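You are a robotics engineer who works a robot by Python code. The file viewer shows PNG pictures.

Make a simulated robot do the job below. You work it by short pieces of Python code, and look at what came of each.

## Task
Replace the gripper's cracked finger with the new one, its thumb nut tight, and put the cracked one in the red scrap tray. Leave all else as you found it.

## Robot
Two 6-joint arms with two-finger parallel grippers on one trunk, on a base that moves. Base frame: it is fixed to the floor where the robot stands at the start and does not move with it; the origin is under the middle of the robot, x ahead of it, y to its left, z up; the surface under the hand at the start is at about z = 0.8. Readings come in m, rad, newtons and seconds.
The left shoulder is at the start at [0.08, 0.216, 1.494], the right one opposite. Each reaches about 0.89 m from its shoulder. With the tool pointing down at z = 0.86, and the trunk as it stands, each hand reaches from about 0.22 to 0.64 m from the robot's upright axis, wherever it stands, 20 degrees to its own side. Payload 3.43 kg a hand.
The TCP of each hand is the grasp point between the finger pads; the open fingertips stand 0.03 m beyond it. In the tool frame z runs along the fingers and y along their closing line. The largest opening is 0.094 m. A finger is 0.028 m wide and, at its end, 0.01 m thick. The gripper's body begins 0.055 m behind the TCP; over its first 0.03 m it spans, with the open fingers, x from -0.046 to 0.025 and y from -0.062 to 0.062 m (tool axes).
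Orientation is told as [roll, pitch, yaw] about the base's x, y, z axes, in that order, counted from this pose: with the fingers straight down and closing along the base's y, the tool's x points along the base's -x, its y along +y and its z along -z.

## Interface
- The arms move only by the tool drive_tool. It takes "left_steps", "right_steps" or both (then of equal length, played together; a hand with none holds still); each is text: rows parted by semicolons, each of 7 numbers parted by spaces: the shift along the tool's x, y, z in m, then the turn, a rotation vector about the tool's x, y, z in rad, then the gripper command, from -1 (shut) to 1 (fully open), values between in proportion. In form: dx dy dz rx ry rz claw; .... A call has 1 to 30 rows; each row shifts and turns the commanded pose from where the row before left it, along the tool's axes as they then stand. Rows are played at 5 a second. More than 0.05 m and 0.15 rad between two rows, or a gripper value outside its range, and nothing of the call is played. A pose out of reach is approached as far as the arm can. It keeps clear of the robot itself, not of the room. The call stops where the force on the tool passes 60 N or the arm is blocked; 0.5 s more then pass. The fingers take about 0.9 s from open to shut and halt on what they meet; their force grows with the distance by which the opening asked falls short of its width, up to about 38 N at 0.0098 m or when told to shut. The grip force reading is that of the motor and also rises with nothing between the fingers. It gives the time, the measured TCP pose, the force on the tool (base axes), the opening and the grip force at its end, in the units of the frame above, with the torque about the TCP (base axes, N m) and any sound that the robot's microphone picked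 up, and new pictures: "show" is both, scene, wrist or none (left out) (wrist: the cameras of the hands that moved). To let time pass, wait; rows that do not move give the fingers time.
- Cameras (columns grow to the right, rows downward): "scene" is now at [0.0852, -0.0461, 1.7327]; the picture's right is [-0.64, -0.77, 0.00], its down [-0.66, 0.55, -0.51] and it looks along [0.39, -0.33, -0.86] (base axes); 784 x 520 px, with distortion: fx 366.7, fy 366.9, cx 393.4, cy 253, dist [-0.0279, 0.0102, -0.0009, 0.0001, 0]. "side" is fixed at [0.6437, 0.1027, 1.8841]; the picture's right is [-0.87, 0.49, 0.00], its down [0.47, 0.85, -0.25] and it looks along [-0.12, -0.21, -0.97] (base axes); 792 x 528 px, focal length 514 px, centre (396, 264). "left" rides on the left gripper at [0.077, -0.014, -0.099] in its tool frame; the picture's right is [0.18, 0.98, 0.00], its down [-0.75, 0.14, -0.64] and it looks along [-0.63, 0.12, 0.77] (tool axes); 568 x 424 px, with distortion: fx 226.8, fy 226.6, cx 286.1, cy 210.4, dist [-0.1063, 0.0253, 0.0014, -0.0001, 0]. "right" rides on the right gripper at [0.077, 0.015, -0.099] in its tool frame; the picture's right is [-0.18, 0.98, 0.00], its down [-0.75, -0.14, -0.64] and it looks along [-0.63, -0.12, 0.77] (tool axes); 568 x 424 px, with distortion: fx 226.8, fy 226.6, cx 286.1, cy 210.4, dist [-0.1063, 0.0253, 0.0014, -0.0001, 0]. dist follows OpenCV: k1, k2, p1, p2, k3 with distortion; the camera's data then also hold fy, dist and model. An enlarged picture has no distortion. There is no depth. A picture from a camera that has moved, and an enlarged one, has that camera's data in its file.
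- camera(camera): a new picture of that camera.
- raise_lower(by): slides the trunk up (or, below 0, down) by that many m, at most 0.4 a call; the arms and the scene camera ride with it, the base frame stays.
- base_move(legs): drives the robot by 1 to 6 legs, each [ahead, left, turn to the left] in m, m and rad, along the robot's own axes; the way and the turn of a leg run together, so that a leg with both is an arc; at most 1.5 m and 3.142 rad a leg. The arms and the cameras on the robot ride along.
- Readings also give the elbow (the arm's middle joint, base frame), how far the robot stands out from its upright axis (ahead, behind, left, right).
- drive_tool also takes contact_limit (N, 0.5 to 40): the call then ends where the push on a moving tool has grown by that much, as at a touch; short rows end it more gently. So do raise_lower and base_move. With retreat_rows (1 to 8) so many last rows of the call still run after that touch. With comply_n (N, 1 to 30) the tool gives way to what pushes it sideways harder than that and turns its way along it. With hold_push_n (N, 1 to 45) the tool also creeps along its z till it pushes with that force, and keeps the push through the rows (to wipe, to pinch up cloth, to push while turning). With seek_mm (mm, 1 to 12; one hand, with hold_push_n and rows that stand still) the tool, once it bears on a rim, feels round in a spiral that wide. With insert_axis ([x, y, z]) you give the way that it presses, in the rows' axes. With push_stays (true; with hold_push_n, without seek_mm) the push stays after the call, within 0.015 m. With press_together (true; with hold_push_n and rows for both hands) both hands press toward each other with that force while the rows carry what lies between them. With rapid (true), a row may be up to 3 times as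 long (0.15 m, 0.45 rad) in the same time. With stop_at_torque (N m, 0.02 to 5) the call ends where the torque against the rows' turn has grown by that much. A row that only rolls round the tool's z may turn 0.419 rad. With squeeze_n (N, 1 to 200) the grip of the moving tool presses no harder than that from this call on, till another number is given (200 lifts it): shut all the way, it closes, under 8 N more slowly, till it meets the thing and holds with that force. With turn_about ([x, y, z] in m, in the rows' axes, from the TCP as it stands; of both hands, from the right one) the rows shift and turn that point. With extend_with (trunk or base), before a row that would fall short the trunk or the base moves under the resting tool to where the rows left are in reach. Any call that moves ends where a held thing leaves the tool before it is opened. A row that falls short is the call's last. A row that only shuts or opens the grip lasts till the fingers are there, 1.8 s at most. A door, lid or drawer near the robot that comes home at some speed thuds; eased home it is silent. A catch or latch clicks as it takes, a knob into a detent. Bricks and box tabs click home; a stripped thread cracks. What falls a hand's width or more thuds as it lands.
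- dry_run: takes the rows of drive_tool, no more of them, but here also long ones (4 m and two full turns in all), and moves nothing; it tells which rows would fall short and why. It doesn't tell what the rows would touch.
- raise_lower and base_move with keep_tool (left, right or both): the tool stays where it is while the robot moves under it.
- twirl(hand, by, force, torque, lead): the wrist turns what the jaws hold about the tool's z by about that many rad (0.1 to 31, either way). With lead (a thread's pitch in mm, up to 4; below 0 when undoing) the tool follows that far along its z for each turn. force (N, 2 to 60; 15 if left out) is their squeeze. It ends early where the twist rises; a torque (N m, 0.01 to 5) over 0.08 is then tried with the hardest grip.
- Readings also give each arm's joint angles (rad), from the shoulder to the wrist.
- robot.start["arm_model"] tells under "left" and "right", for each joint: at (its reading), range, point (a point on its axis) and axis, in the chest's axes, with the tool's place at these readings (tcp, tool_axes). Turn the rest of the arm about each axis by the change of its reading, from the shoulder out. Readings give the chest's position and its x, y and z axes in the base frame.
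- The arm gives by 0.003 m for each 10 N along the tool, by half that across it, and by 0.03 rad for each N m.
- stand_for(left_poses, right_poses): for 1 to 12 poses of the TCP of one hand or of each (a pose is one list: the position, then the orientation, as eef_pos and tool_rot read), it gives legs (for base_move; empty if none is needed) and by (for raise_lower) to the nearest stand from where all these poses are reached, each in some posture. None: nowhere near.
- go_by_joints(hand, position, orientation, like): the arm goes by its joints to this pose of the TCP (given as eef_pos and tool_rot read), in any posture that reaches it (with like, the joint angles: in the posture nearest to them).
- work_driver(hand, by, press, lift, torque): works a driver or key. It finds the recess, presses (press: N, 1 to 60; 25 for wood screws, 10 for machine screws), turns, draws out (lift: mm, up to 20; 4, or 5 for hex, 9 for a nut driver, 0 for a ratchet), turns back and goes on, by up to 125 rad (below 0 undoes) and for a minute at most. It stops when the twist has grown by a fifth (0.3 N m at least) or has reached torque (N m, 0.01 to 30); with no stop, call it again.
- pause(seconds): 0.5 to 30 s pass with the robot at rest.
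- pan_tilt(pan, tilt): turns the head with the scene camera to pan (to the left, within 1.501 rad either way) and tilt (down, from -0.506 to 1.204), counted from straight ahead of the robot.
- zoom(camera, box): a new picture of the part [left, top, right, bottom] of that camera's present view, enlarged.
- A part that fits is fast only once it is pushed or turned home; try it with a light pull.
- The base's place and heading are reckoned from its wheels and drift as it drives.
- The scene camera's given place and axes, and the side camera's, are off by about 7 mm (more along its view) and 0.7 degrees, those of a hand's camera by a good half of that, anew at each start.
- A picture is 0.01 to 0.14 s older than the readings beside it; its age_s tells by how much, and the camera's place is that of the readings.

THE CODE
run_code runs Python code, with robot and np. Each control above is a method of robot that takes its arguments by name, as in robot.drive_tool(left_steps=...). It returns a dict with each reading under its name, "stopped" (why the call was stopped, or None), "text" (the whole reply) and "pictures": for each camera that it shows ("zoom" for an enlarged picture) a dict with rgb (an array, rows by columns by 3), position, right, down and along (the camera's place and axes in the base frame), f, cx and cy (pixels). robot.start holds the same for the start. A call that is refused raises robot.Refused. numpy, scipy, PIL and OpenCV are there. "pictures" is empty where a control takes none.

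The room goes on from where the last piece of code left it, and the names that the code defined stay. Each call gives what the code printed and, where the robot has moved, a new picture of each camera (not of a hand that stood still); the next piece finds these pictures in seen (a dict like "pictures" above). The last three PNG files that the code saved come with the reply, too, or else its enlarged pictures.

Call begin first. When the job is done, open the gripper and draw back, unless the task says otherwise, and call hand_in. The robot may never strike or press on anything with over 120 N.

Request:
begin()

```text
The code runs in /workdir/runs/start0.
time: 0.0
left_eef_pos: [0.6198, -0.0656, 1.1481]
left_tool_rot: [0.002, 0.0, 0.0]
left_contact_force: [-0.4, -0.6, 0.4]
left_ft_torque: [-0.03, 0.0, 0.02]
left_width: 0.094
left_grasp_force: 0.1
left_joint angles: [-0.48, 0.848, 0.0, 1.065, 0.0, -1.913, 0.48]
left_elbow: [0.3416, 0.0779, 1.2837]
right_eef_pos: [0.3614, -0.4061, 1.0255]
right_tool_rot: [0.0, 0.001, 0.002]
right_contact_force: [-0.2, 0.2, -0.8]
right_ft_torque: [-0.01, -0.02, 0.02]
right_width: 0.0942
right_grasp_force: 0.1
right_joint angles: [0.595, 0.0, 0.0, 2.004, 0.0, -2.004, -0.595]
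right_elbow: [0.1096, -0.2354, 1.1318]
trunk travel left (down, up): [-0.825, 0.015]
robot x, y, heading: [-0.0015, -0.0002, 0.002]
stands out: [0.671, 0.332, 0.31, 0.469]
chest position: [-0.0005, -0.0005, 1.4933]
chest axes: [[1.0, 0.0, -0.0002], [0.0, 1.0, 0.0001], [0.0002, -0.0001, 1.0]]
head pan, tilt: [-0.696, 1.037]
at 0 s; pictures: scene, right, left, side
```

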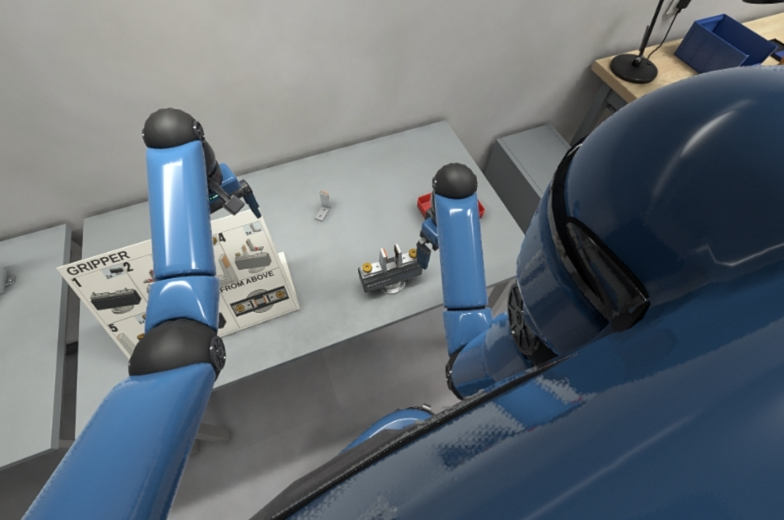

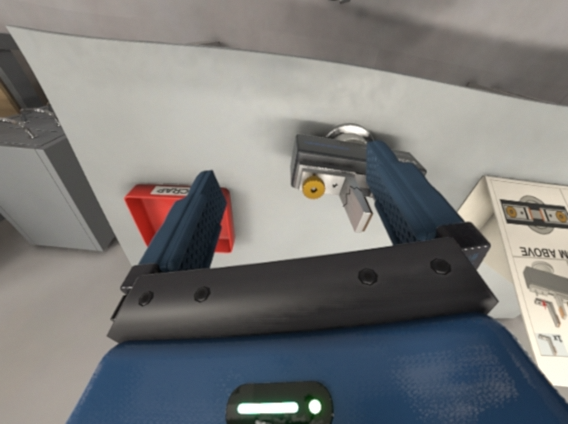

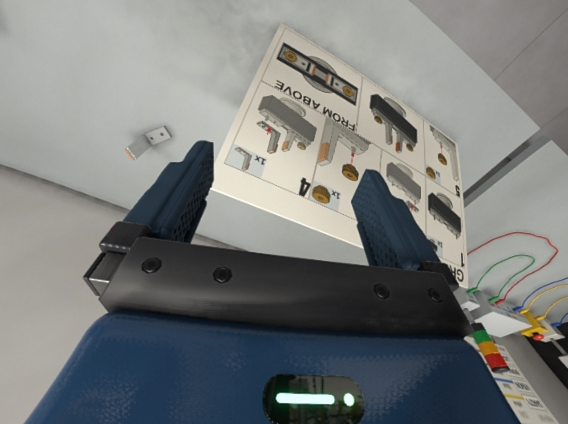

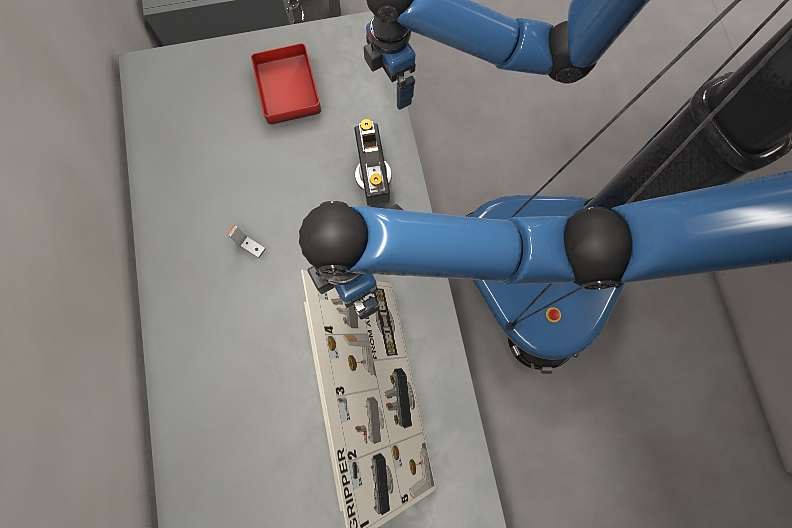

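```python
from PIL import Image
import cv2
def sv(p,name):
    Image.fromarray(p['rgb']).save(name)
def zm(cam,box,name):
    r=robot.zoom(camera=cam,box=box)
    p=r['pictures']['zoom']; sv(p,name); return p
z1=zm('scene',[50,200,310,370],'a.png')
z2=zm('scene',[340,225,445,305],'b.png')
z3=zm('side',[325,110,425,210],'c.png')
print(robot.start.keys())
print(robot.start['arm_model'])
print({k:v for k,v in z1.items() if k!='rgb'}, z1['rgb'].shape)
```

```text
dict_keys(['stopped', 'text', 'time', 'left_eef_pos', 'left_tool_rot', 'left_contact_force', 'left_ft_torque', 'left_width', 'left_grasp_force', 'left_joint angles', 'left_elbow', 'right_eef_pos', 'right_tool_rot', 'right_contact_force', 'right_ft_torque', 'right_width', 'right_grasp_force', 'right_joint angles', 'right_elbow', 'trunk travel left (down, up)', 'robot x, y, heading', 'stands out', 'chest position', 'chest axes', 'head pan, tilt', 'pictures', 'arm_model'])
{'left': {'at': [-0.47997, 0.84753, 0.0, 1.06517, -0.00017, -1.91271, 0.48014], 'range': [[-1.8675, 1.8675], [-1.15192, 2.16421], [0.0, 0.0], [0.03491, 2.56563], [-2.86234, 2.86234], [-2.00713, 2.00713], [-3.00197, 3.00197]], 'point': [[0.0796, 0.2158, 0.1021], [0.0796, 0.2158, 0.0002], [0.152, 0.1781, -0.0717], [0.3424, 0.079, -0.2119], [0.4383, 0.0291, -0.2126], [0.6188, -0.0649, -0.1402], [0.6188, -0.0649, -0.2102]], 'axis': [[-0.0002, 0.0001, 1.0], [-0.4617, -0.887, 0.0], [0.0, 0.0, 0.0], [-0.4617, -0.887, 0.0], [-0.8356, 0.435, -0.3355], [-0.4617, -0.8871, -0.0002], [-0.0004, -0.0001, 1.0]], 'slides': [False, False, False, False, False, False, False], 'tcp': [0.6189, -0.0649, -0.3452], 'tool_axes': [[-1.0, -0.0002, -0.0004], [-0.0002, 1.0, 0.0001], [0.0004, 0.0001, -1.0]]}, 'right': {'at': [0.59446, -0.0007, 0.0, 2.00416, -0.00052, -2.00329, -0.59568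], 'range': [[-1.8675, 1.8675], [-1.15192, 2.16421], [0.0, 0.0], [0.03491, 2.56563], [-2.86234, 2.86234], [-2.00713, 2.00713], [-3.00197, 3.00197]], 'point': [[0.0796, -0.2155, 0.1021], [0.0796, -0.2155, 0.0003], [0.0796, -0.2154, -0.1085], [0.1102, -0.2361, -0.3622], [0.1995, -0.2965, -0.3532], [0.3618, -0.4062, -0.2626], [0.3618, -0.4063, -0.3326]], 'axis': [[0.0002, -0.0001, -1.0], [-0.5601, -0.8284, 0.0], [0.0, 0.0, 0.0], [-0.5601, -0.8284, 0.0], [0.752, -0.5084, 0.4196], [-0.5603, -0.8283, 0.0004], [0.0001, -0.0006, -1.0]], 'slides': [False, False, False, False, False, False, False], 'tcp': [0.3619, -0.4064, -0.4676], 'tool_axes': [[-1.0, -0.001, -0.0001], [-0.001, 1.0, -0.0006], [0.0001, -0.0006, -1.0]]}}
{'position': array([ 0.0852, -0.0461,  1.7327]), 'right': array([-6.421e-01, -7.666e-01,  1.000e-04]), 'down': array([-0.6601,  0.5528, -0.5086]), 'along': array([ 0.3898, -0.3266, -0.861 ]), 'f': 1079.0, 'cx': 1029.7, 'cy': 163.3, 'age_s': 0.054} (521, 784, 3)
at 0 s; pictures: a.png, b.png, c.png
```

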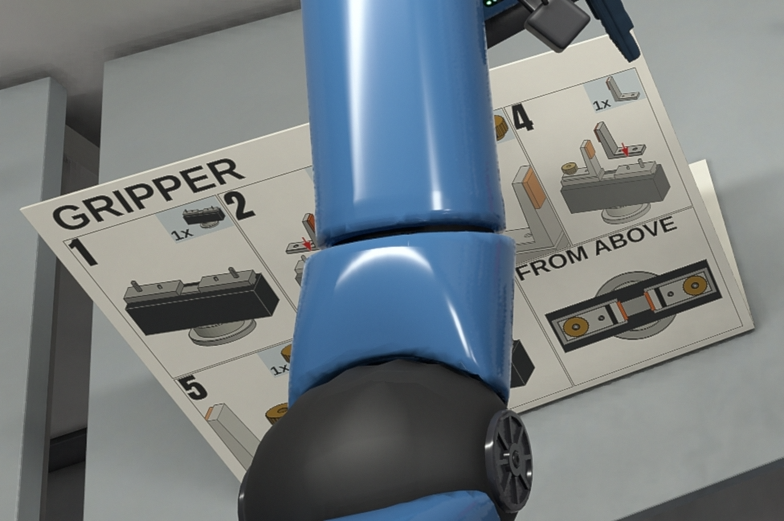

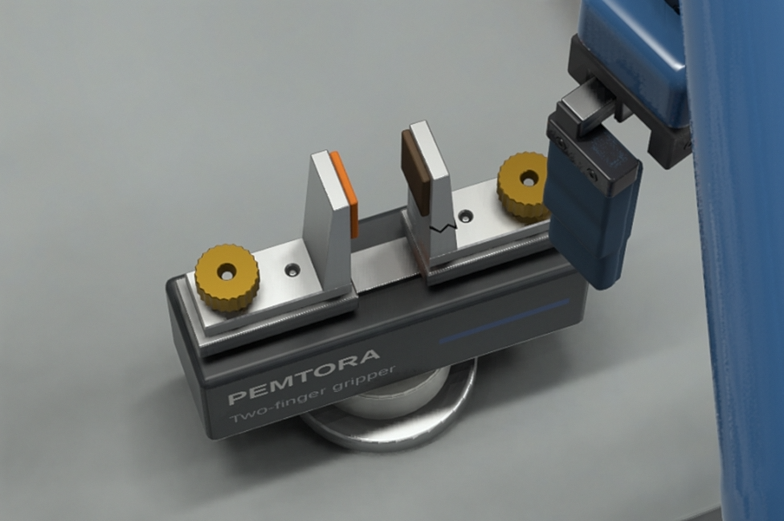

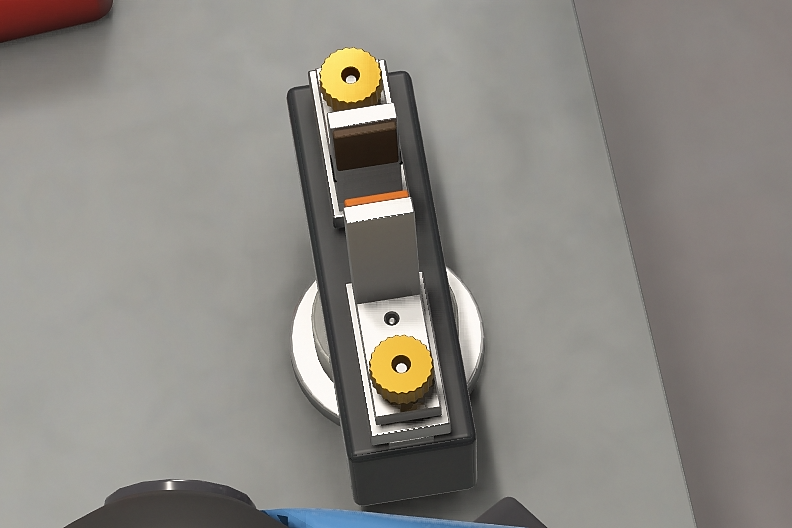

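```python
z1=zm('left',[215,20,465,260],'a.png')
Image.fromarray(z1['rgb'][::-1,::-1]).save('a.png')
z2=zm('side',[215,210,285,270],'b.png')
z3=zm('scene',[295,180,355,230],'c.png')
```

```text
at 0 s; pictures: a.png, b.png, c.png
```

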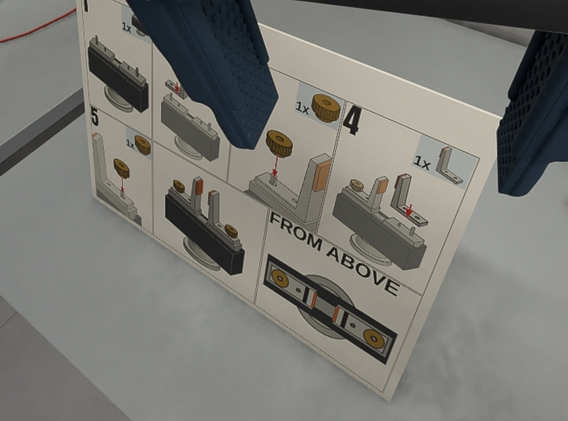

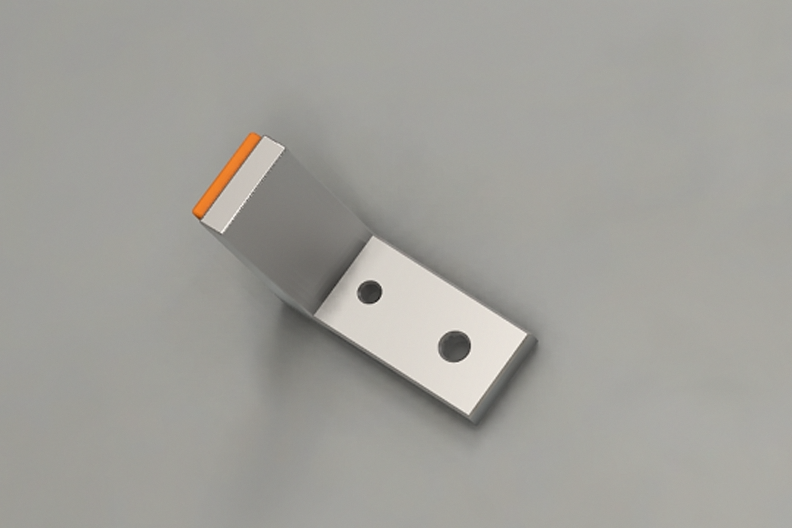

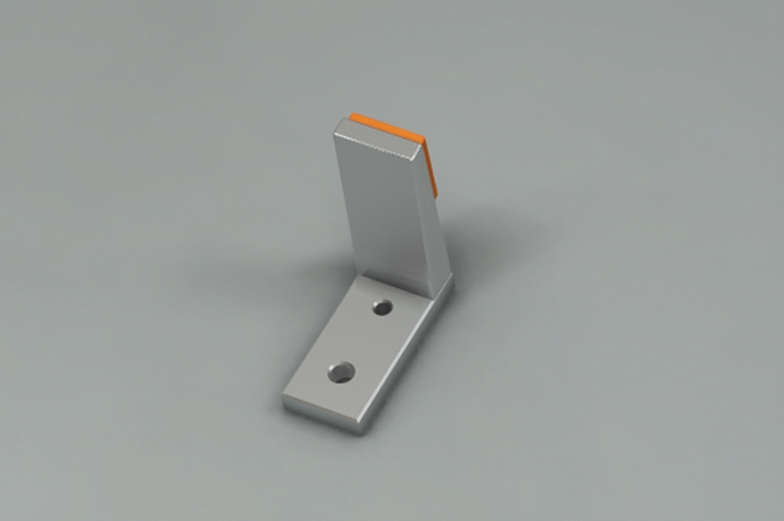

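```python
from scipy.spatial.transform import Rotation as Rot
np.set_printoptions(precision=4,suppress=True,linewidth=160)
def ray(p,uv):
    u,v=uv
    if 'dist' in p and p['dist'] is not None:
        K=np.array([[p['f'],0,p['cx']],[0,p.get('fy',p['f']),p['cy']],[0,0,1]])
        x,y=cv2.undistortPointsIter(np.array([[[u,v]]],float),K,np.array(p['dist'],float),None,None,(3,100,1e-9))[0,0]
    else:
        x,y=(u-p['cx'])/p['f'],(v-p['cy'])/p['f']
    d=np.array(p['along'])+x*np.array(p['right'])+y*np.array(p['down'])
    return np.array(p['position'],float),d/np.linalg.norm(d)
def onz(p,uv,z):
    o,d=ray(p,uv); return o+d*(z-o[2])/d[2]
def tri(*obs):
    A=np.zeros((3,3));b=np.zeros(3);rs=[]
    for p,uv in obs:
        o,d=ray(p,uv);M=np.eye(3)-np.outer(d,d);A+=M;b+=M@o;rs.append((o,M))
    X=np.linalg.solve(A,b)
    return X,[round(float(np.linalg.norm(M@(X-o))),4) for o,M in rs]
def proj(p,X):
    d=np.array(X)-np.array(p['position'])
    x,y,z=d@np.array(p['right']),d@np.array(p['down']),d@np.array(p['along'])
    if 'dist' in p and p['dist'] is not None:
        K=np.array([[p['f'],0,p['cx']],[0,p.get('fy',p['f']),p['cy']],[0,0,1]])
        return cv2.projectPoints(np.array([[x,y,z]],float),np.zeros(3),np.zeros(3),K,np.array(p['dist'],float))[0][0,0]
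    return np.array([p['cx']+p['f']*x/z,p['cy']+p['f']*y/z])
nf_side,nf_scene=z2,z3
g_scene=zm('scene',[340,225,445,305],'a.png')
g_side=zm('side',[325,110,425,210],'b.png')
g_right=zm('right',[280,115,430,235],'c.png')
print('new big hole',tri((nf_side,(454,346)),(nf_scene,(341,372))))
print('new small hole',tri((nf_side,(369,292)),(nf_scene,(382,307))))
print('new top corner',tri((nf_side,(223,233)),(nf_scene,(412,160))))
print('new top corner',tri((nf_side,(285,148)),(nf_scene,(334,134))))
print('new foot corner',tri((nf_side,(469,414)),(nf_scene,(358,420))))
print('new foot corner',tri((nf_side,(528,334)),(nf_scene,(283,393))))
print('nut R',tri((g_side,(350,73)),(g_scene,(529,177))))
print('nut L',tri((g_side,(401,363)),(g_scene,(226,271))))
print('pin L',tri((g_side,(391,318)),(g_scene,(292,269))))
print(robot.start['pictures']['right'].keys())
```

```text
new big hole (array([ 0.7608, -0.3125,  0.8001]), [0.0021, 0.0021])
new small hole (array([ 0.7735, -0.3359,  0.7997]), [0.0019, 0.0019])
new top corner (array([ 0.7968, -0.3637,  0.8206]), [0.0028, 0.0028])
new top corner (array([ 0.7635, -0.3339,  0.896 ]), [0.0052, 0.0052])
new foot corner (array([ 0.7704, -0.314 ,  0.7586]), [0.0016, 0.0016])
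new foot corner (array([ 0.7391, -0.2881,  0.8385]), [0.0057, 0.0057])
nut R (array([ 0.4293, -0.407 ,  0.9042]), [0.0042, 0.0042])
nut L (array([ 0.4717, -0.2853,  0.909 ]), [0.0045, 0.0045])
pin L (array([ 0.4631, -0.3108,  0.8924]), [0.0044, 0.0044])
dict_keys(['position', 'right', 'down', 'along', 'f', 'cx', 'cy', 'fy', 'dist', 'model', 'age_s', 'rgb'])
at 0 s; pictures: a.png, b.png, c.png
```

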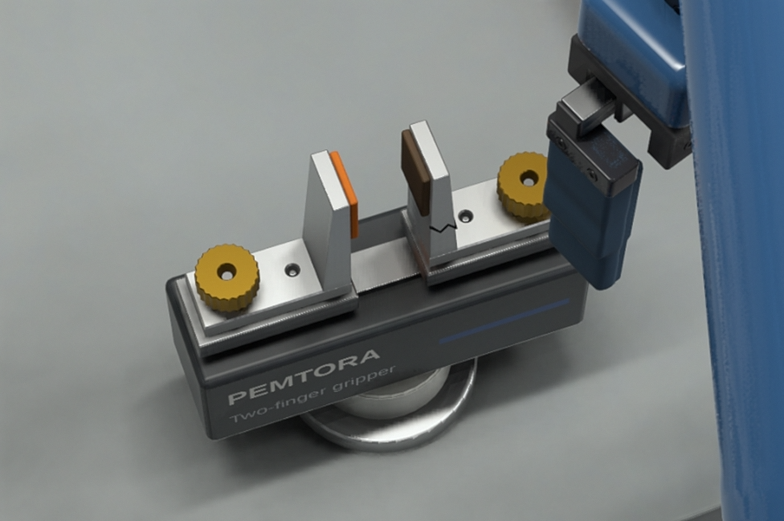

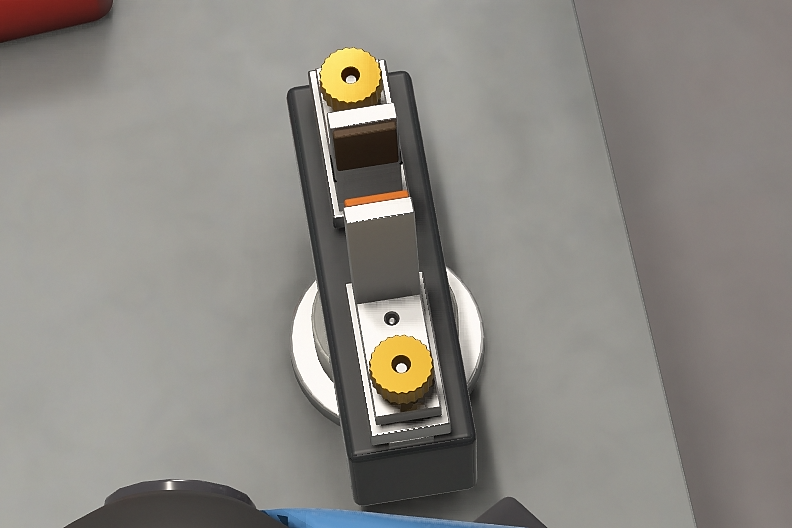

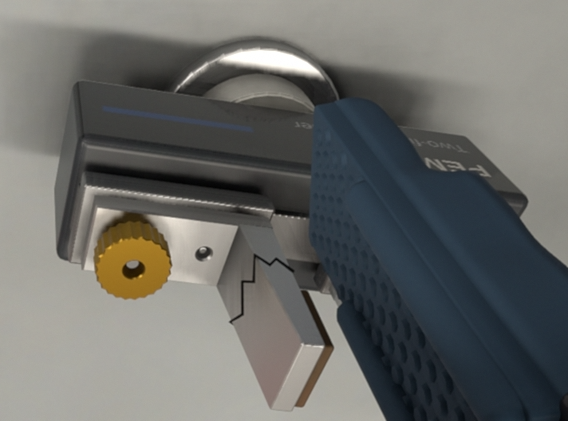

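```python
S=robot.start['pictures']
for n,uv in dict(edge1=(410,130),edge2=(508,527),back1=(121,57),back2=(159,527),tray1=(252,55),tray2=(304,44),tray3=(321,110),tray4=(268,124),cardb1=(395,284),cardb2=(436,488)).items():
    print(n,onz(S['side'],uv,0.83 if 'tray' in n else 0.8))
print('card top R',tri((S['side'],(302,271)),(S['scene'],(261,210))))
print('base', [onz(S['side'],uv,0.25) for uv in [(470,215),(490,197),(620,200),(615,310),(560,362),(520,350)]])
print('new top corner',tri((nf_side,(285,148)),(nf_scene,(412,160))))
print('new top corner',tri((nf_side,(223,233)),(nf_scene,(334,134))))
print('new foot corner',tri((nf_side,(528,334)),(nf_scene,(358,420))))
print('new foot corner',tri((nf_side,(469,414)),(nf_scene,(283,393))))
poses=[[0.78,-0.35,0.86,0,0,1.236],[0.78,-0.35,0.86,0,0,-2.1],[0.43,-0.407,0.92,0,0,1.236],[0.43,-0.407,1.02,0,0,1.236],[0.55,-0.6,0.87,0,0,1.236]]
r=robot.stand_for(right_poses=poses); print(r['text'])
```

```text
edge1 [ 0.3252 -0.4028  0.8   ]
edge2 [0.5758 0.4246 0.8   ]
back1 [ 0.8412 -0.9135  0.8   ]
back2 [1.1635 0.0976 0.8   ]
tray1 [ 0.5636 -0.7402  0.83  ]
tray2 [ 0.4429 -0.7074  0.83  ]
tray3 [ 0.4872 -0.532   0.83  ]
tray4 [ 0.6087 -0.5589  0.83  ]
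cardb1 [ 0.5338 -0.0994  0.8   ]
cardb2 [0.662  0.2967 0.8   ]
card top R (array([ 0.6836, -0.1455,  1.049 ]), [0.0024, 0.0024])
base [array([ 0.1426, -0.2864,  0.25  ]), array([ 0.0499, -0.3087,  0.25  ]), array([-0.3293, -0.0854,  0.25  ]), array([-0.0974,  0.2157,  0.25  ]), array([0.1479, 0.2671, 0.25  ]), array([0.2373, 0.1749, 0.25  ])]
new top corner (array([ 0.7688, -0.3546,  0.8588]), [0.0014, 0.0014])
new top corner (array([ 0.7903, -0.3419,  0.8605]), [0.0013, 0.0013])
new foot corner (array([ 0.7435, -0.3067,  0.7991]), [0.0022, 0.0022])
new foot corner (array([ 0.765 , -0.2945,  0.8009]), [0.0022, 0.0022])
legs: None
by: None
at 0 s; pictures: scene, side
```

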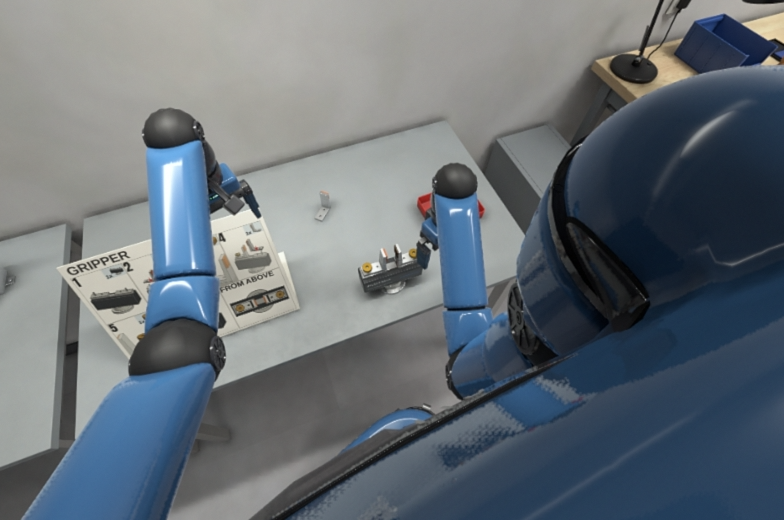

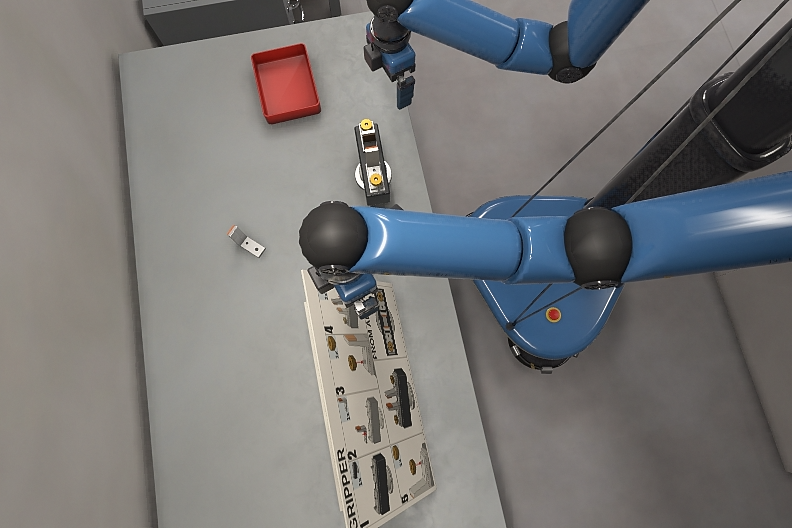

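```python
R0=np.diag([-1.,1,-1])
def Rm(rpy): return Rot.from_euler('xyz',rpy).as_matrix()@R0
def rpy_of(R): return Rot.from_matrix(R@R0).as_euler('xyz')
last=dict(robot.start)
def upd(r):
    for k,v in r.items():
        if k!='pictures': last[k]=v
    return r
def pose(h): return np.array(last[h+'_eef_pos'],float),Rm(last[h+'_tool_rot'])
grip={'left':1.0,'right':1.0}
def rows_to(p0,Ra,p1,Rb,g,step=0.04,astep=0.13,n=None):
    rv=Rot.from_matrix(Ra.T@Rb).as_rotvec()
    if n is None: n=int(max(1,np.ceil(np.linalg.norm(p1-p0)/step),np.ceil(np.linalg.norm(rv)/astep)))
    out=[];R=Ra.copy();d=(np.array(p1)-p0)/n
    for i in range(n):
        out.append(list(R.T@d)+list(rv/n)+[g]); R=R@Rot.from_rotvec(rv/n).as_matrix()
    return out
def txt(rows): return '; '.join(' '.join('%.6f'%x for x in r) for r in rows)
for ps in ([[0.78,-0.35,0.87,0,0,-1.074]],[[0.78,-0.35,0.87,0,0,-1.074],[0.43,-0.407,0.92,0,0,1.236]],[[0.78,-0.35,0.87,0,0,-1.074],[0.43,-0.407,0.92,0,0,1.236],[0.43,-0.407,1.02,0,0,1.236],[0.53,-0.63,0.87,0,0,1.236]],[[0.43,-0.407,0.92,0,0,1.236],[0.43,-0.407,1.02,0,0,1.236],[0.53,-0.63,0.87,0,0,1.236]]):
    print(robot.stand_for(right_poses=ps)['text'])
p,R=pose('right')
print(robot.dry_run(right_steps=txt(rows_to(p,R,np.array([0.78,-0.35,0.87]),Rm([0,0,-1.074]),1,n=10)))['text'])
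p,R=pose('left')
print(robot.dry_run(left_steps=txt(rows_to(p,R,np.array([0.35,0.42,1.2]),Rm([0,0,0.6]),1,n=10)))['text'])
```

```text
legs: [[0.225, 0.0, 0.0]]
by: -0.2
legs: [[0.3, 0.075, 0.0]]
by: -0.1
legs: [[0.15, -0.3, 0.0], [0.0, 0.0, 0.524]]
by: 0.0
legs: [[0.15, -0.225, 0.0]]
by: 0.0
right hand would fall short: row 7, 8, 9, 10 (row 7: the arm is stretched; short by 0.018 m and 0.035 rad; no clear posture reaches the last pose from here; it does with the base 0.1 m ahead and 0.0 to the left and the trunk moved by -0.3; with extend_with the robot looks for a place from which the rows are in reach)
left hand would fall short: row 1, 2, 3, 4, 5, 6, 7, 8, 9, 10 (row 1: joint 5 at its end (1 is at the shoulder); short by 0.019 m and 0.017 rad; no clear posture reaches the last pose from here; with extend_with the robot looks for a place from which the rows are in reach)
at 0 s; pictures: scene, side
```

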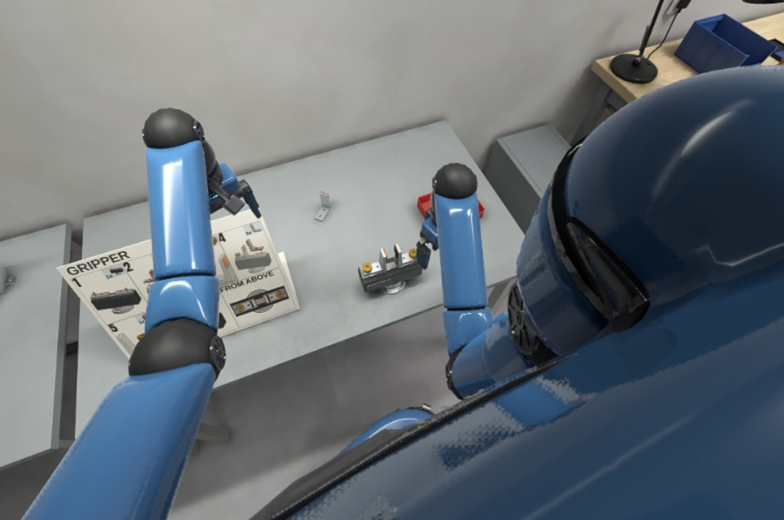

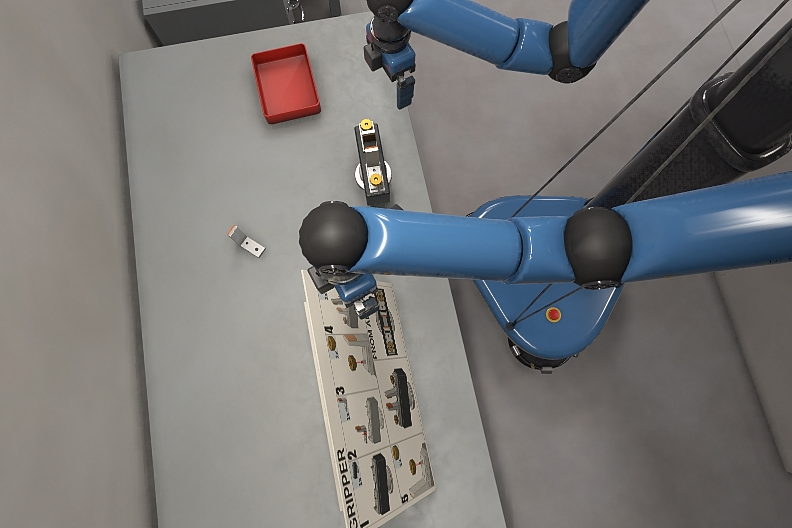

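```python
def status(r,h):
    print('t=%.1f stop=%s pos=%s rot=%s F=%s T=%s w=%.4f gf=%.1f'%(r['time'],r['stopped'],np.array(r[h+'_eef_pos']),np.array(r[h+'_tool_rot']),np.array(r[h+'_contact_force']),np.array(r[h+'_ft_torque']),r[h+'_width'],r[h+'_grasp_force']))
    for l in r['text'].split('\n'):
        if any(w in l.lower() for w in ('sound','short','heard','click','thud','felt','sank','sunk')): print('   >>',l)
def drive(h,rows,quiet=False,**kw):
    r=None
    for i in range(0,len(rows),30):
        r=upd(robot.drive_tool(**{h+'_steps':txt(rows[i:i+30])},**kw))
        if not quiet: status(r,h)
        if r['stopped']: break
    return r
def path_rows(h,wps,g=None,step=0.04,astep=0.13):
    if g is None: g=grip[h]
    p,R=pose(h);rows=[]
    for (q,rpy) in wps:
        Rb=Rm(rpy) if np.ndim(rpy)==1 else rpy
        rows+=rows_to(p,R,np.array(q,float),Rb,g,step,astep);p,R=np.array(q,float),Rb
    return rows
def go(h,q,rpy,g=None,step=0.04,astep=0.13,**kw):
    if g is not None: grip[h]=g
    return drive(h,path_rows(h,[(q,rpy)],None,step,astep),**kw)
sh=np.array([0.079,0.2155])
wps=[]
for a in np.linspace(-0.48,0.9,9)[1:]:
    wps.append(([*(sh+0.61*np.array([np.cos(a),np.sin(a)])),1.148],[0,0,(a+0.48)*0.6]))
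a=0.9
for rr,zz in [(0.56,1.06),(0.5,1.02),(0.36,1.0)]:
    wps.append(([*(sh+rr*np.array([np.cos(a),np.sin(a)])),zz],[0,0,(a+0.48)*0.6]))
rows=path_rows('left',wps,step=0.048)
print(len(rows))
print(robot.dry_run(left_steps=txt(path_rows('left',wps,step=0.2,astep=0.5)))['text'])
r=drive('left',rows)
print(r['text'])
zc=zm('scene',[50,200,310,370],'a.png')
```

```text
32
every row is in reach
t=6.7 stop=None pos=[0.3604 0.572  1.0136] rot=[0.002 0.    0.829] F=[-0.8  0.6 -1. ] T=[-0.01 -0.01  0.03] w=0.0940 gf=0.1
t=8.1 stop=None pos=[0.3015 0.4974 0.9998] rot=[0.002 0.    0.829] F=[0.4 0.1 0.5] T=[ 0.   -0.01 -0.03] w=0.0940 gf=0.1
time: 8.1
left_eef_pos: [0.3015, 0.4974, 0.9998]
left_tool_rot: [0.002, 0.0, 0.829]
left_contact_force: [0.4, 0.1, 0.5]
left_ft_torque: [0.0, -0.01, -0.03]
left_width: 0.094
left_grasp_force: 0.1
left_joint angles: [0.902, 0.03, 0.0, 1.888, -0.002, -1.92, -0.073]
left_elbow: [0.1091, 0.2537, 1.1318]
right_eef_pos: [0.3616, -0.4083, 1.0247]
right_tool_rot: [0.0, 0.001, 0.001]
right_contact_force: [-0.6, -0.9, -0.1]
right_ft_torque: [0.02, 0.0, 0.03]
right_width: 0.0942
right_grasp_force: 0.1
right_joint angles: [0.595, 0.0, 0.0, 2.002, 0.0, -2.002, -0.595]
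right_elbow: [0.1117, -0.2349, 1.1323]
left joints allow a turn about the tool's z of: [2.793, -2.967]
trunk travel left (down, up): [-0.825, 0.015]
robot x, y, heading: [-0.0015, -0.0003, 0.002]
stands out: [0.416, 0.332, 0.55, 0.469]
chest position: [0.0004, -0.0019, 1.4942]
chest axes: [[1.0, -0.0001, 0.0004], [0.0001, 1.0, 0.0006], [-0.0004, -0.0006, 1.0]]
head pan, tilt: [-0.696, 1.037]
at 8 s; pictures: scene, left, side, a.png
```

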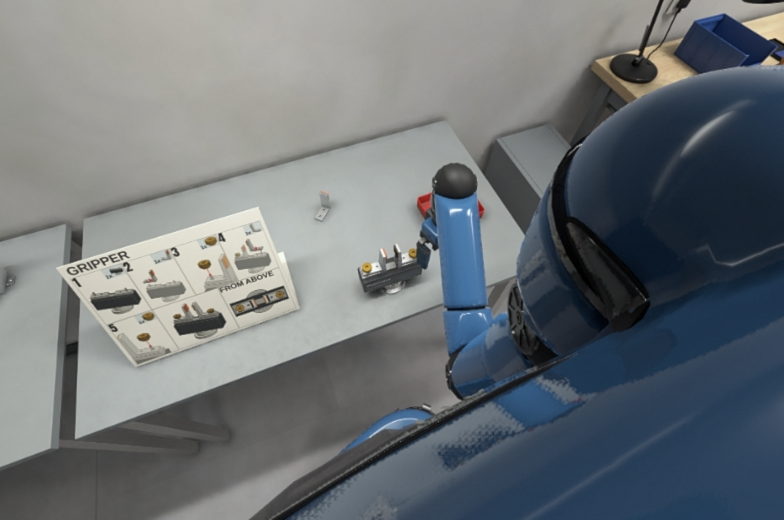

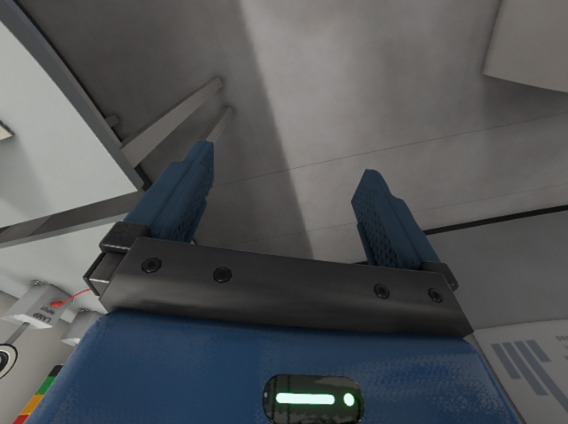

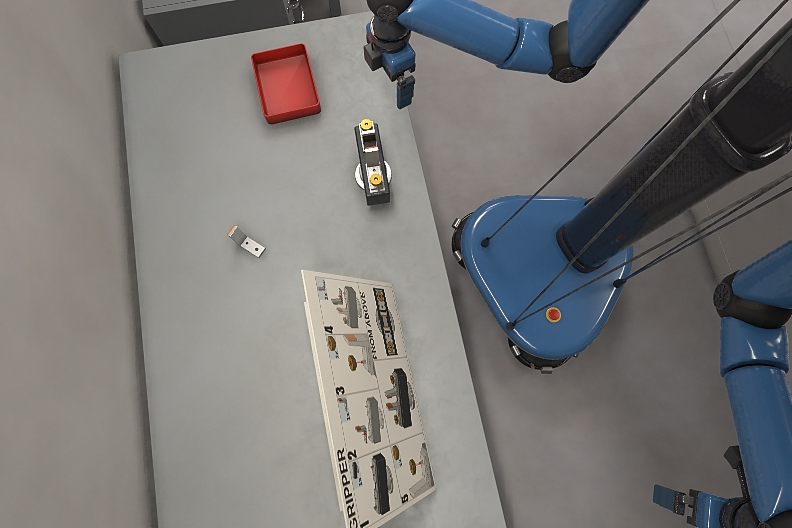

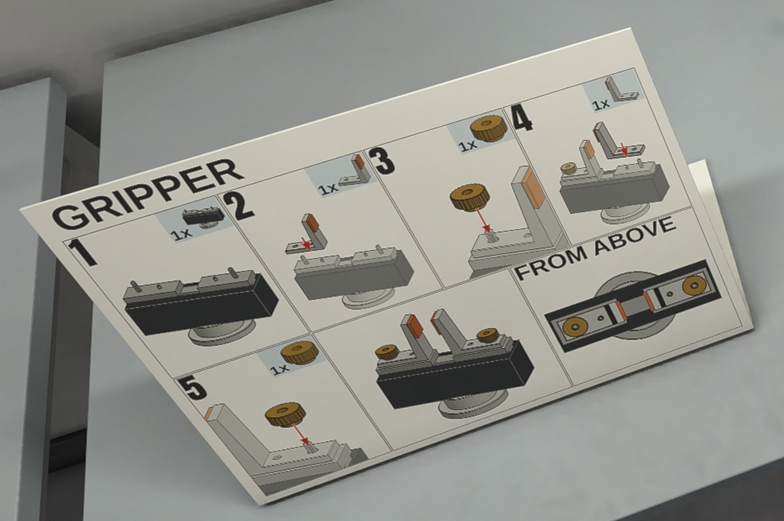

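```python
r=upd(robot.base_move(legs=[[0.15,0.03,0]]));print(r['text'])
p,R=pose('right')
for q,y in [([0.43,-0.407,0.92],1.236),([0.43,-0.407,1.02],1.236),([0.43,-0.407,0.92],-1.9),([0.53,-0.63,0.87],1.236),([0.78,-0.35,0.87],-1.074),([0.78,-0.35,0.95],-1.074),([0.55,-0.45,0.83],1.236)]:
    print(q,y,robot.dry_run(right_steps=txt(rows_to(p,R,np.array(q),Rm([0,0,y]),1,n=10)))['text'])
```

```text
time: 9.8
left_eef_pos: [0.4529, 0.5273, 0.9984]
left_tool_rot: [0.004, 0.002, 0.831]
left_contact_force: [0.0, 0.4, 0.2]
left_ft_torque: [-0.05, 0.03, 0.02]
left_width: 0.094
left_grasp_force: 0.0
left_joint angles: [0.902, 0.03, 0.0, 1.888, -0.002, -1.92, -0.073]
left_elbow: [0.2588, 0.2815, 1.1312]
right_eef_pos: [0.5152, -0.3764, 1.0248]
right_tool_rot: [-0.001, 0.005, 0.004]
right_contact_force: [1.5, -0.4, -0.8]
right_ft_torque: [0.02, 0.03, 0.0]
right_width: 0.0942
right_grasp_force: 0.0
right_joint angles: [0.593, 0.0, 0.0, 2.002, -0.002, -2.004, -0.595]
right_elbow: [0.2614, -0.2077, 1.1328]
trunk travel left (down, up): [-0.825, 0.015]
robot x, y, heading: [0.1486, 0.0299, 0.003]
stands out: [0.42, 0.368, 0.551, 0.468]
chest position: [0.1529, 0.0309, 1.4933]
chest axes: [[1.0, 0.0018, -0.0029], [-0.0018, 1.0, -0.0004], [0.0029, 0.0004, 1.0]]
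head pan, tilt: [-0.696, 1.037]
[0.43, -0.407, 0.92] 1.236 every row is in reach
[0.43, -0.407, 1.02] 1.236 every row is in reach
[0.43, -0.407, 0.92] -1.9 every row is in reach
[0.53, -0.63, 0.87] 1.236 every row is in reach
[0.78, -0.35, 0.87] -1.074 right hand would fall short: row 10 (row 10: the arm is stretched; short by 0.025 m and 0.087 rad; the last pose is in reach with the trunk moved by -0.15 m; with extend_with the robot looks for a place from which the rows are in reach)
[0.78, -0.35, 0.95] -1.074 every row is in reach
[0.55, -0.45, 0.83] 1.236 every row is in reach
at 10 s; pictures: scene, right, left, side
```

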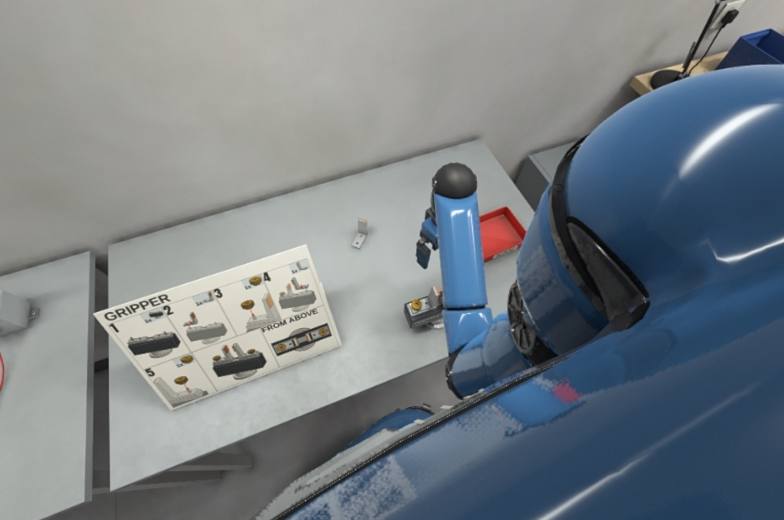

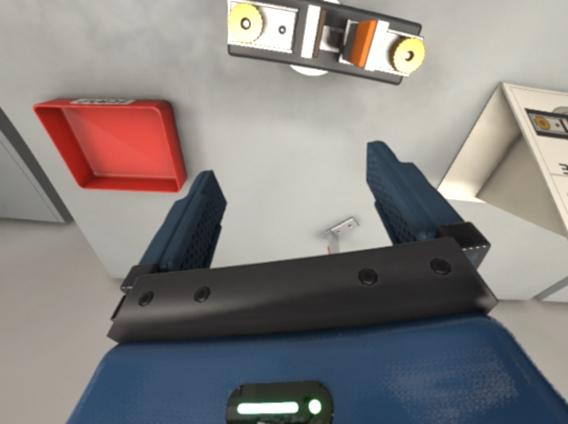

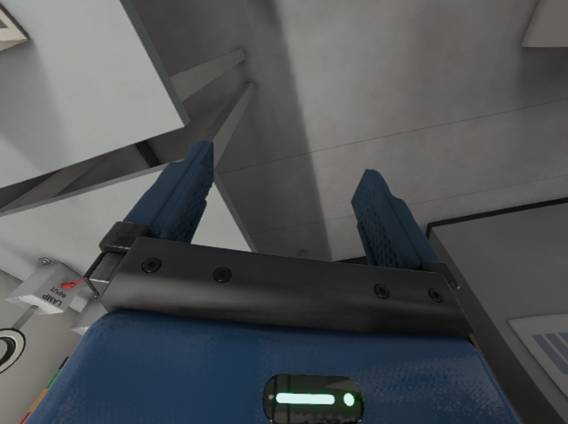

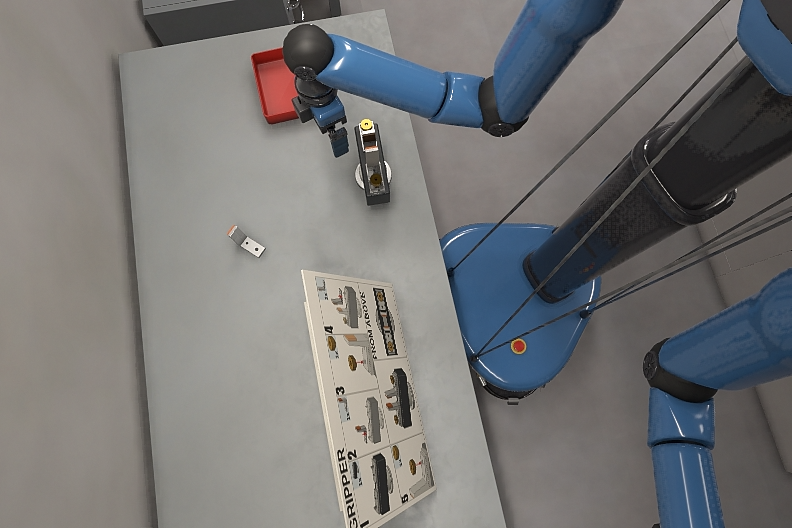

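```python
def look(X,name=None,cam='right',k=6.0):
    full=robot.camera(camera=cam)['pictures'][cam]
    H,W=full['rgb'].shape[:2]
    u,v=proj(full,X);w,h=W/k/2,H/k/2
    u=min(max(u,w),W-w);v=min(max(v,h),H-h)
    p=robot.zoom(camera=cam,box=[float(u-w),float(v-h),float(u+w),float(v+h)])['pictures']['zoom']
    p=dict(p);p['tcp'],p['R']=pose('right')
    if name: sv(p,name)
    return p
def sheet(ps,name,cols=2):
    ims=[p['rgb'] if isinstance(p,dict) else p for p in ps]
    H=max(i.shape[0] for i in ims);W=max(i.shape[1] for i in ims)
    rows=(len(ims)+cols-1)//cols
    out=np.zeros((H*rows,W*cols,3),np.uint8)
    for i,im in enumerate(ims): out[(i//cols)*H:(i//cols)*H+im.shape[0],(i%cols)*W:(i%cols)*W+im.shape[1]]=im
    Image.fromarray(out).save(name)
NR=np.array([0.43,-0.407,0.904]);NL=np.array([0.472,-0.285,0.904])
u0=(NL-NR)/np.linalg.norm(NL-NR)
V=[]
for q,y in [([0.48,-0.40,1.01],-0.335),([0.44,-0.38,1.01],1.236),([0.425,-0.43,1.01],-1.9),([0.40,-0.39,1.01],-3.3)]:
    go('right',q,[0,0,y]); 
    V.append(look(NR+0.018*u0,k=3.5))
    print(last['right_joint angles'])
sheet(V,'a.png')
```

```text
t=10.8 stop=None pos=[ 0.4755 -0.4004  1.009 ] rot=[ 0.002 -0.007 -0.342] F=[-0.6 -0.1 -1. ] T=[ 0.03 -0.01 -0.05] w=0.0942 gf=0.1
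[0.717, -0.054, 0.0, 2.009, 0.003, -1.951, -0.374]
t=13.9 stop=None pos=[ 0.4412 -0.3807  1.0127] rot=[0.002 0.001 1.242] F=[-0.5  0.  -0.1] T=[ 0.   -0.02  0.02] w=0.0942 gf=0.0
[0.74, -0.154, 0.0, 2.119, -0.002, -1.967, -1.979]
t=15.9 stop=None pos=[ 0.4378 -0.3957  1.0094] rot=[ 0.004 -0.003  2.227] F=[-0.1  0.6 -0.5] T=[-0.04  0.03  0.  ] w=0.0942 gf=0.0
   >> right hand out of reach, approached as far as the arm can: row 9 (row 9: joint 6 at its end (1 is at the shoulder); short by 0.003 m and 0.122 rad)
[0.785, -0.134, 0.0, 2.096, -0.003, -1.963, -3.011]
t=16.5 stop=None pos=[ 0.4372 -0.3936  1.0102] rot=[ 0.004 -0.002  2.223] F=[ 1.1 -1.   0. ] T=[-0.05  0.02 -0.03] w=0.0942 gf=0.0
   >> right hand out of reach, approached as far as the arm can: row 1 (row 1: joint 6 at its end (1 is at the shoulder); short by 0.007 m and 0.122 rad)
[0.782, -0.136, 0.0, 2.094, -0.003, -1.963, -3.005]
at 17 s; pictures: scene, right, left, side, a.png
```

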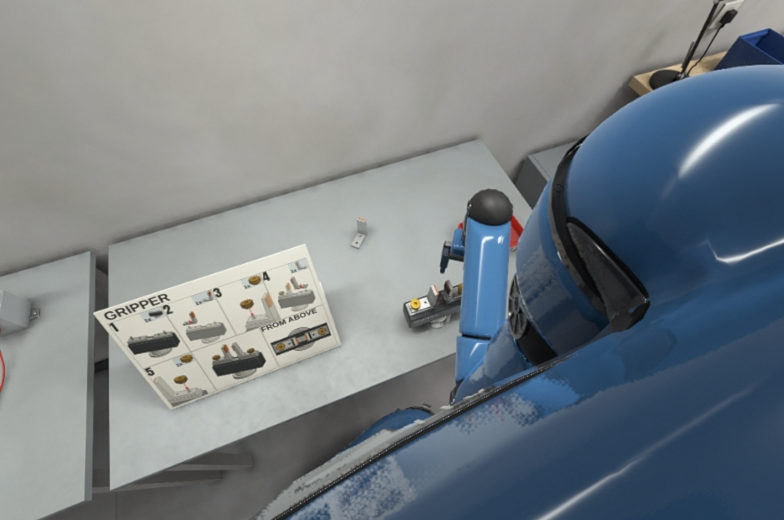

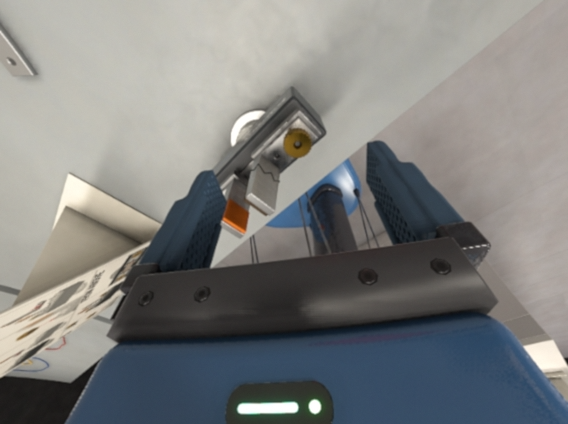

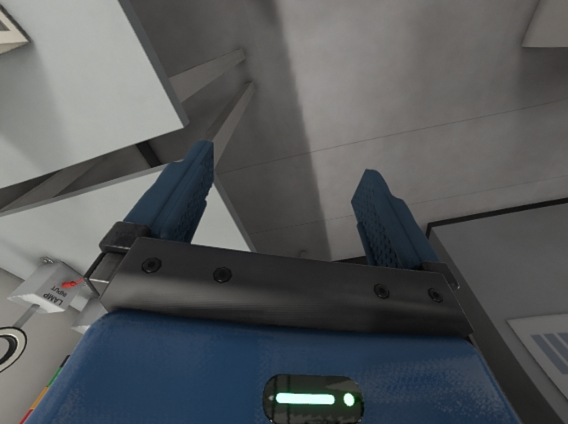

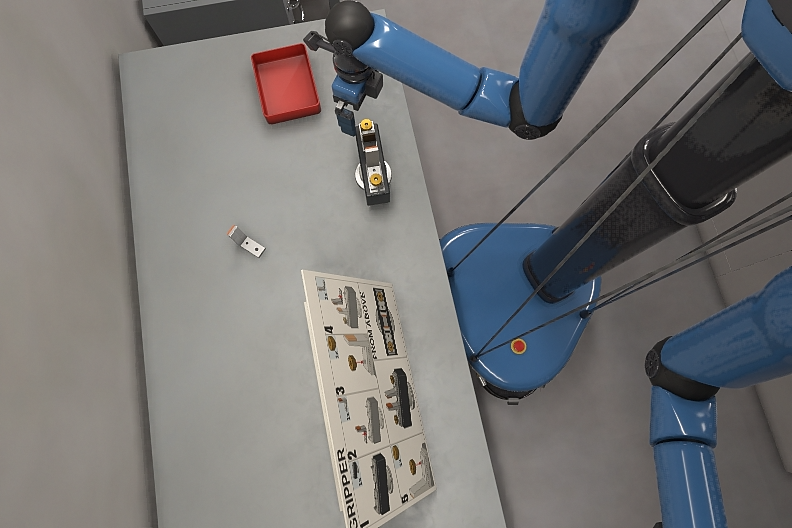

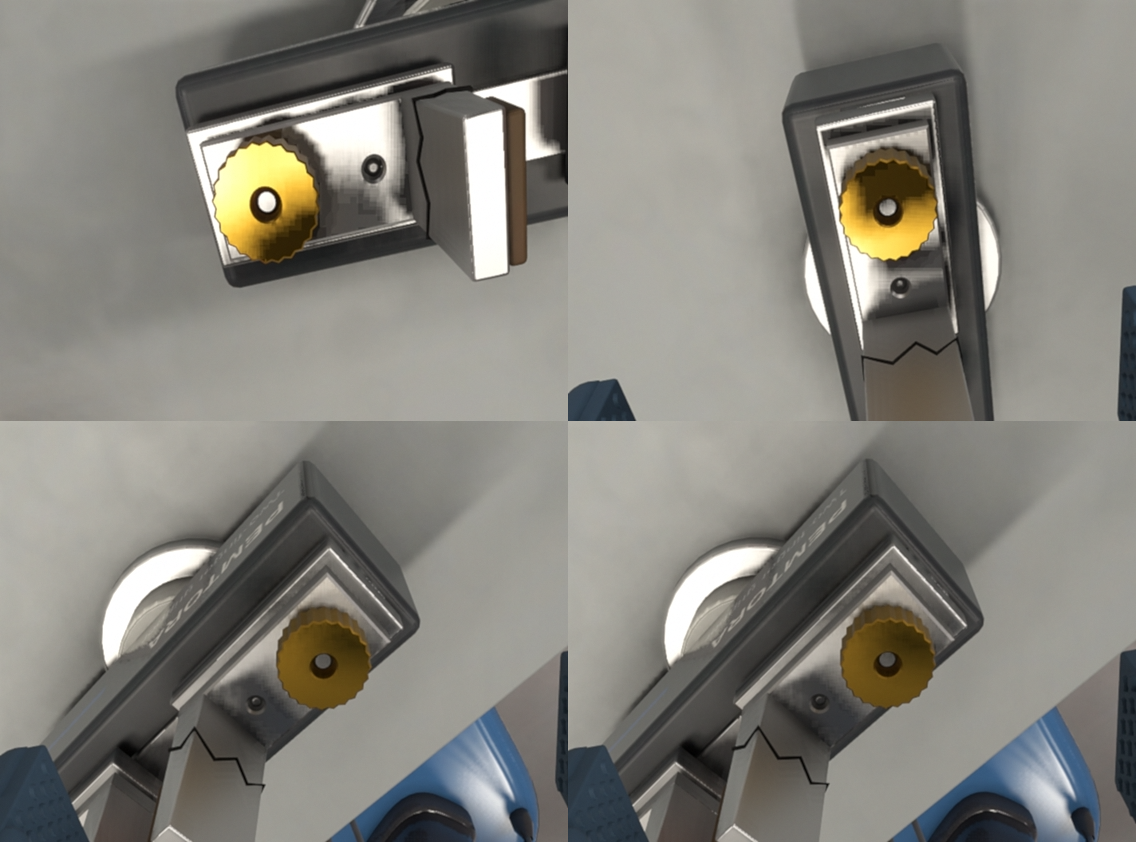

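```python
def cur_yaw(h='right'):
    q=last[h+'_joint angles']; est=-q[0]-q[6] if h=='right' else q[0]+q[6]
    y=last[h+'_tool_rot'][2]
    return y+2*np.pi*round((est-y)/(2*np.pi))
def go(h,q,rpy,g=None,step=0.04,astep=0.13,settle=0,**kw):
    if g is not None: grip[h]=g
    p,R=pose(h);a0=np.array(last[h+'_tool_rot'],float);a0[2]=cur_yaw(h)
    q=np.array(q,float);a1=np.array(rpy,float)
    n=int(max(1,np.ceil(np.linalg.norm(q-p)/step),np.ceil(np.linalg.norm(a1-a0)/astep)))
    rows=[];pp,RR=p,R
    for i in range(1,n+1):
        pn=p+(q-p)*i/n;Rn=Rm(a0+(a1-a0)*i/n)
        rows+=rows_to(pp,RR,pn,Rn,grip[h],n=1);pp,RR=pn,Rn
    rows+=[[0]*6+[grip[h]]]*settle
    return drive(h,rows,**kw)
V=V[:3]
for q,y in [([0.44,-0.43,1.005],0.4),([0.43,-0.43,1.005],-1.0),([0.41,-0.46,1.005],-1.9),([0.40,-0.41,1.005],-3.3)]:
    go('right',q,[0,0,y],settle=2); 
    V.append(look(NR+0.018*u0,k=3.5))
    print(last['right_joint angles'])
sheet(V[3:],'a.png')
```

```text
t=20.0 stop=None pos=[ 0.4424 -0.4304  1.0071] rot=[0.    0.003 0.403] F=[-0.2 -0.4  0.9] T=[-0.01  0.01  0.  ] w=0.0942 gf=0.0
[0.855, -0.061, 0.0, 2.007, -0.002, -1.946, -1.258]
t=22.7 stop=None pos=[ 0.4298 -0.4307  1.0039] rot=[ 0.    -0.009 -0.999] F=[0.8 0.7 0.1] T=[ 0.01 -0.04  0.03] w=0.0942 gf=0.0
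[0.883, -0.091, 0.0, 2.032, -0.002, -1.934, 0.119]
t=24.8 stop=None pos=[ 0.4096 -0.459   1.0053] rot=[-0.01   0.01  -1.902] F=[-1.  -0.2 -0.9] T=[ 0.   -0.02  0.02] w=0.0942 gf=0.1
[0.991, -0.047, 0.0, 1.988, 0.003, -1.953, 0.911]
t=27.4 stop=None pos=[ 0.3991 -0.4114  1.004 ] rot=[0.005 0.002 2.984] F=[0.5 0.1 0.5] T=[ 0.   -0.01 -0.02] w=0.0942 gf=0.1
[0.923, -0.182, 0.0, 2.117, 0.0, -1.93, 2.377]
at 27 s; pictures: scene, right, side, a.png
```

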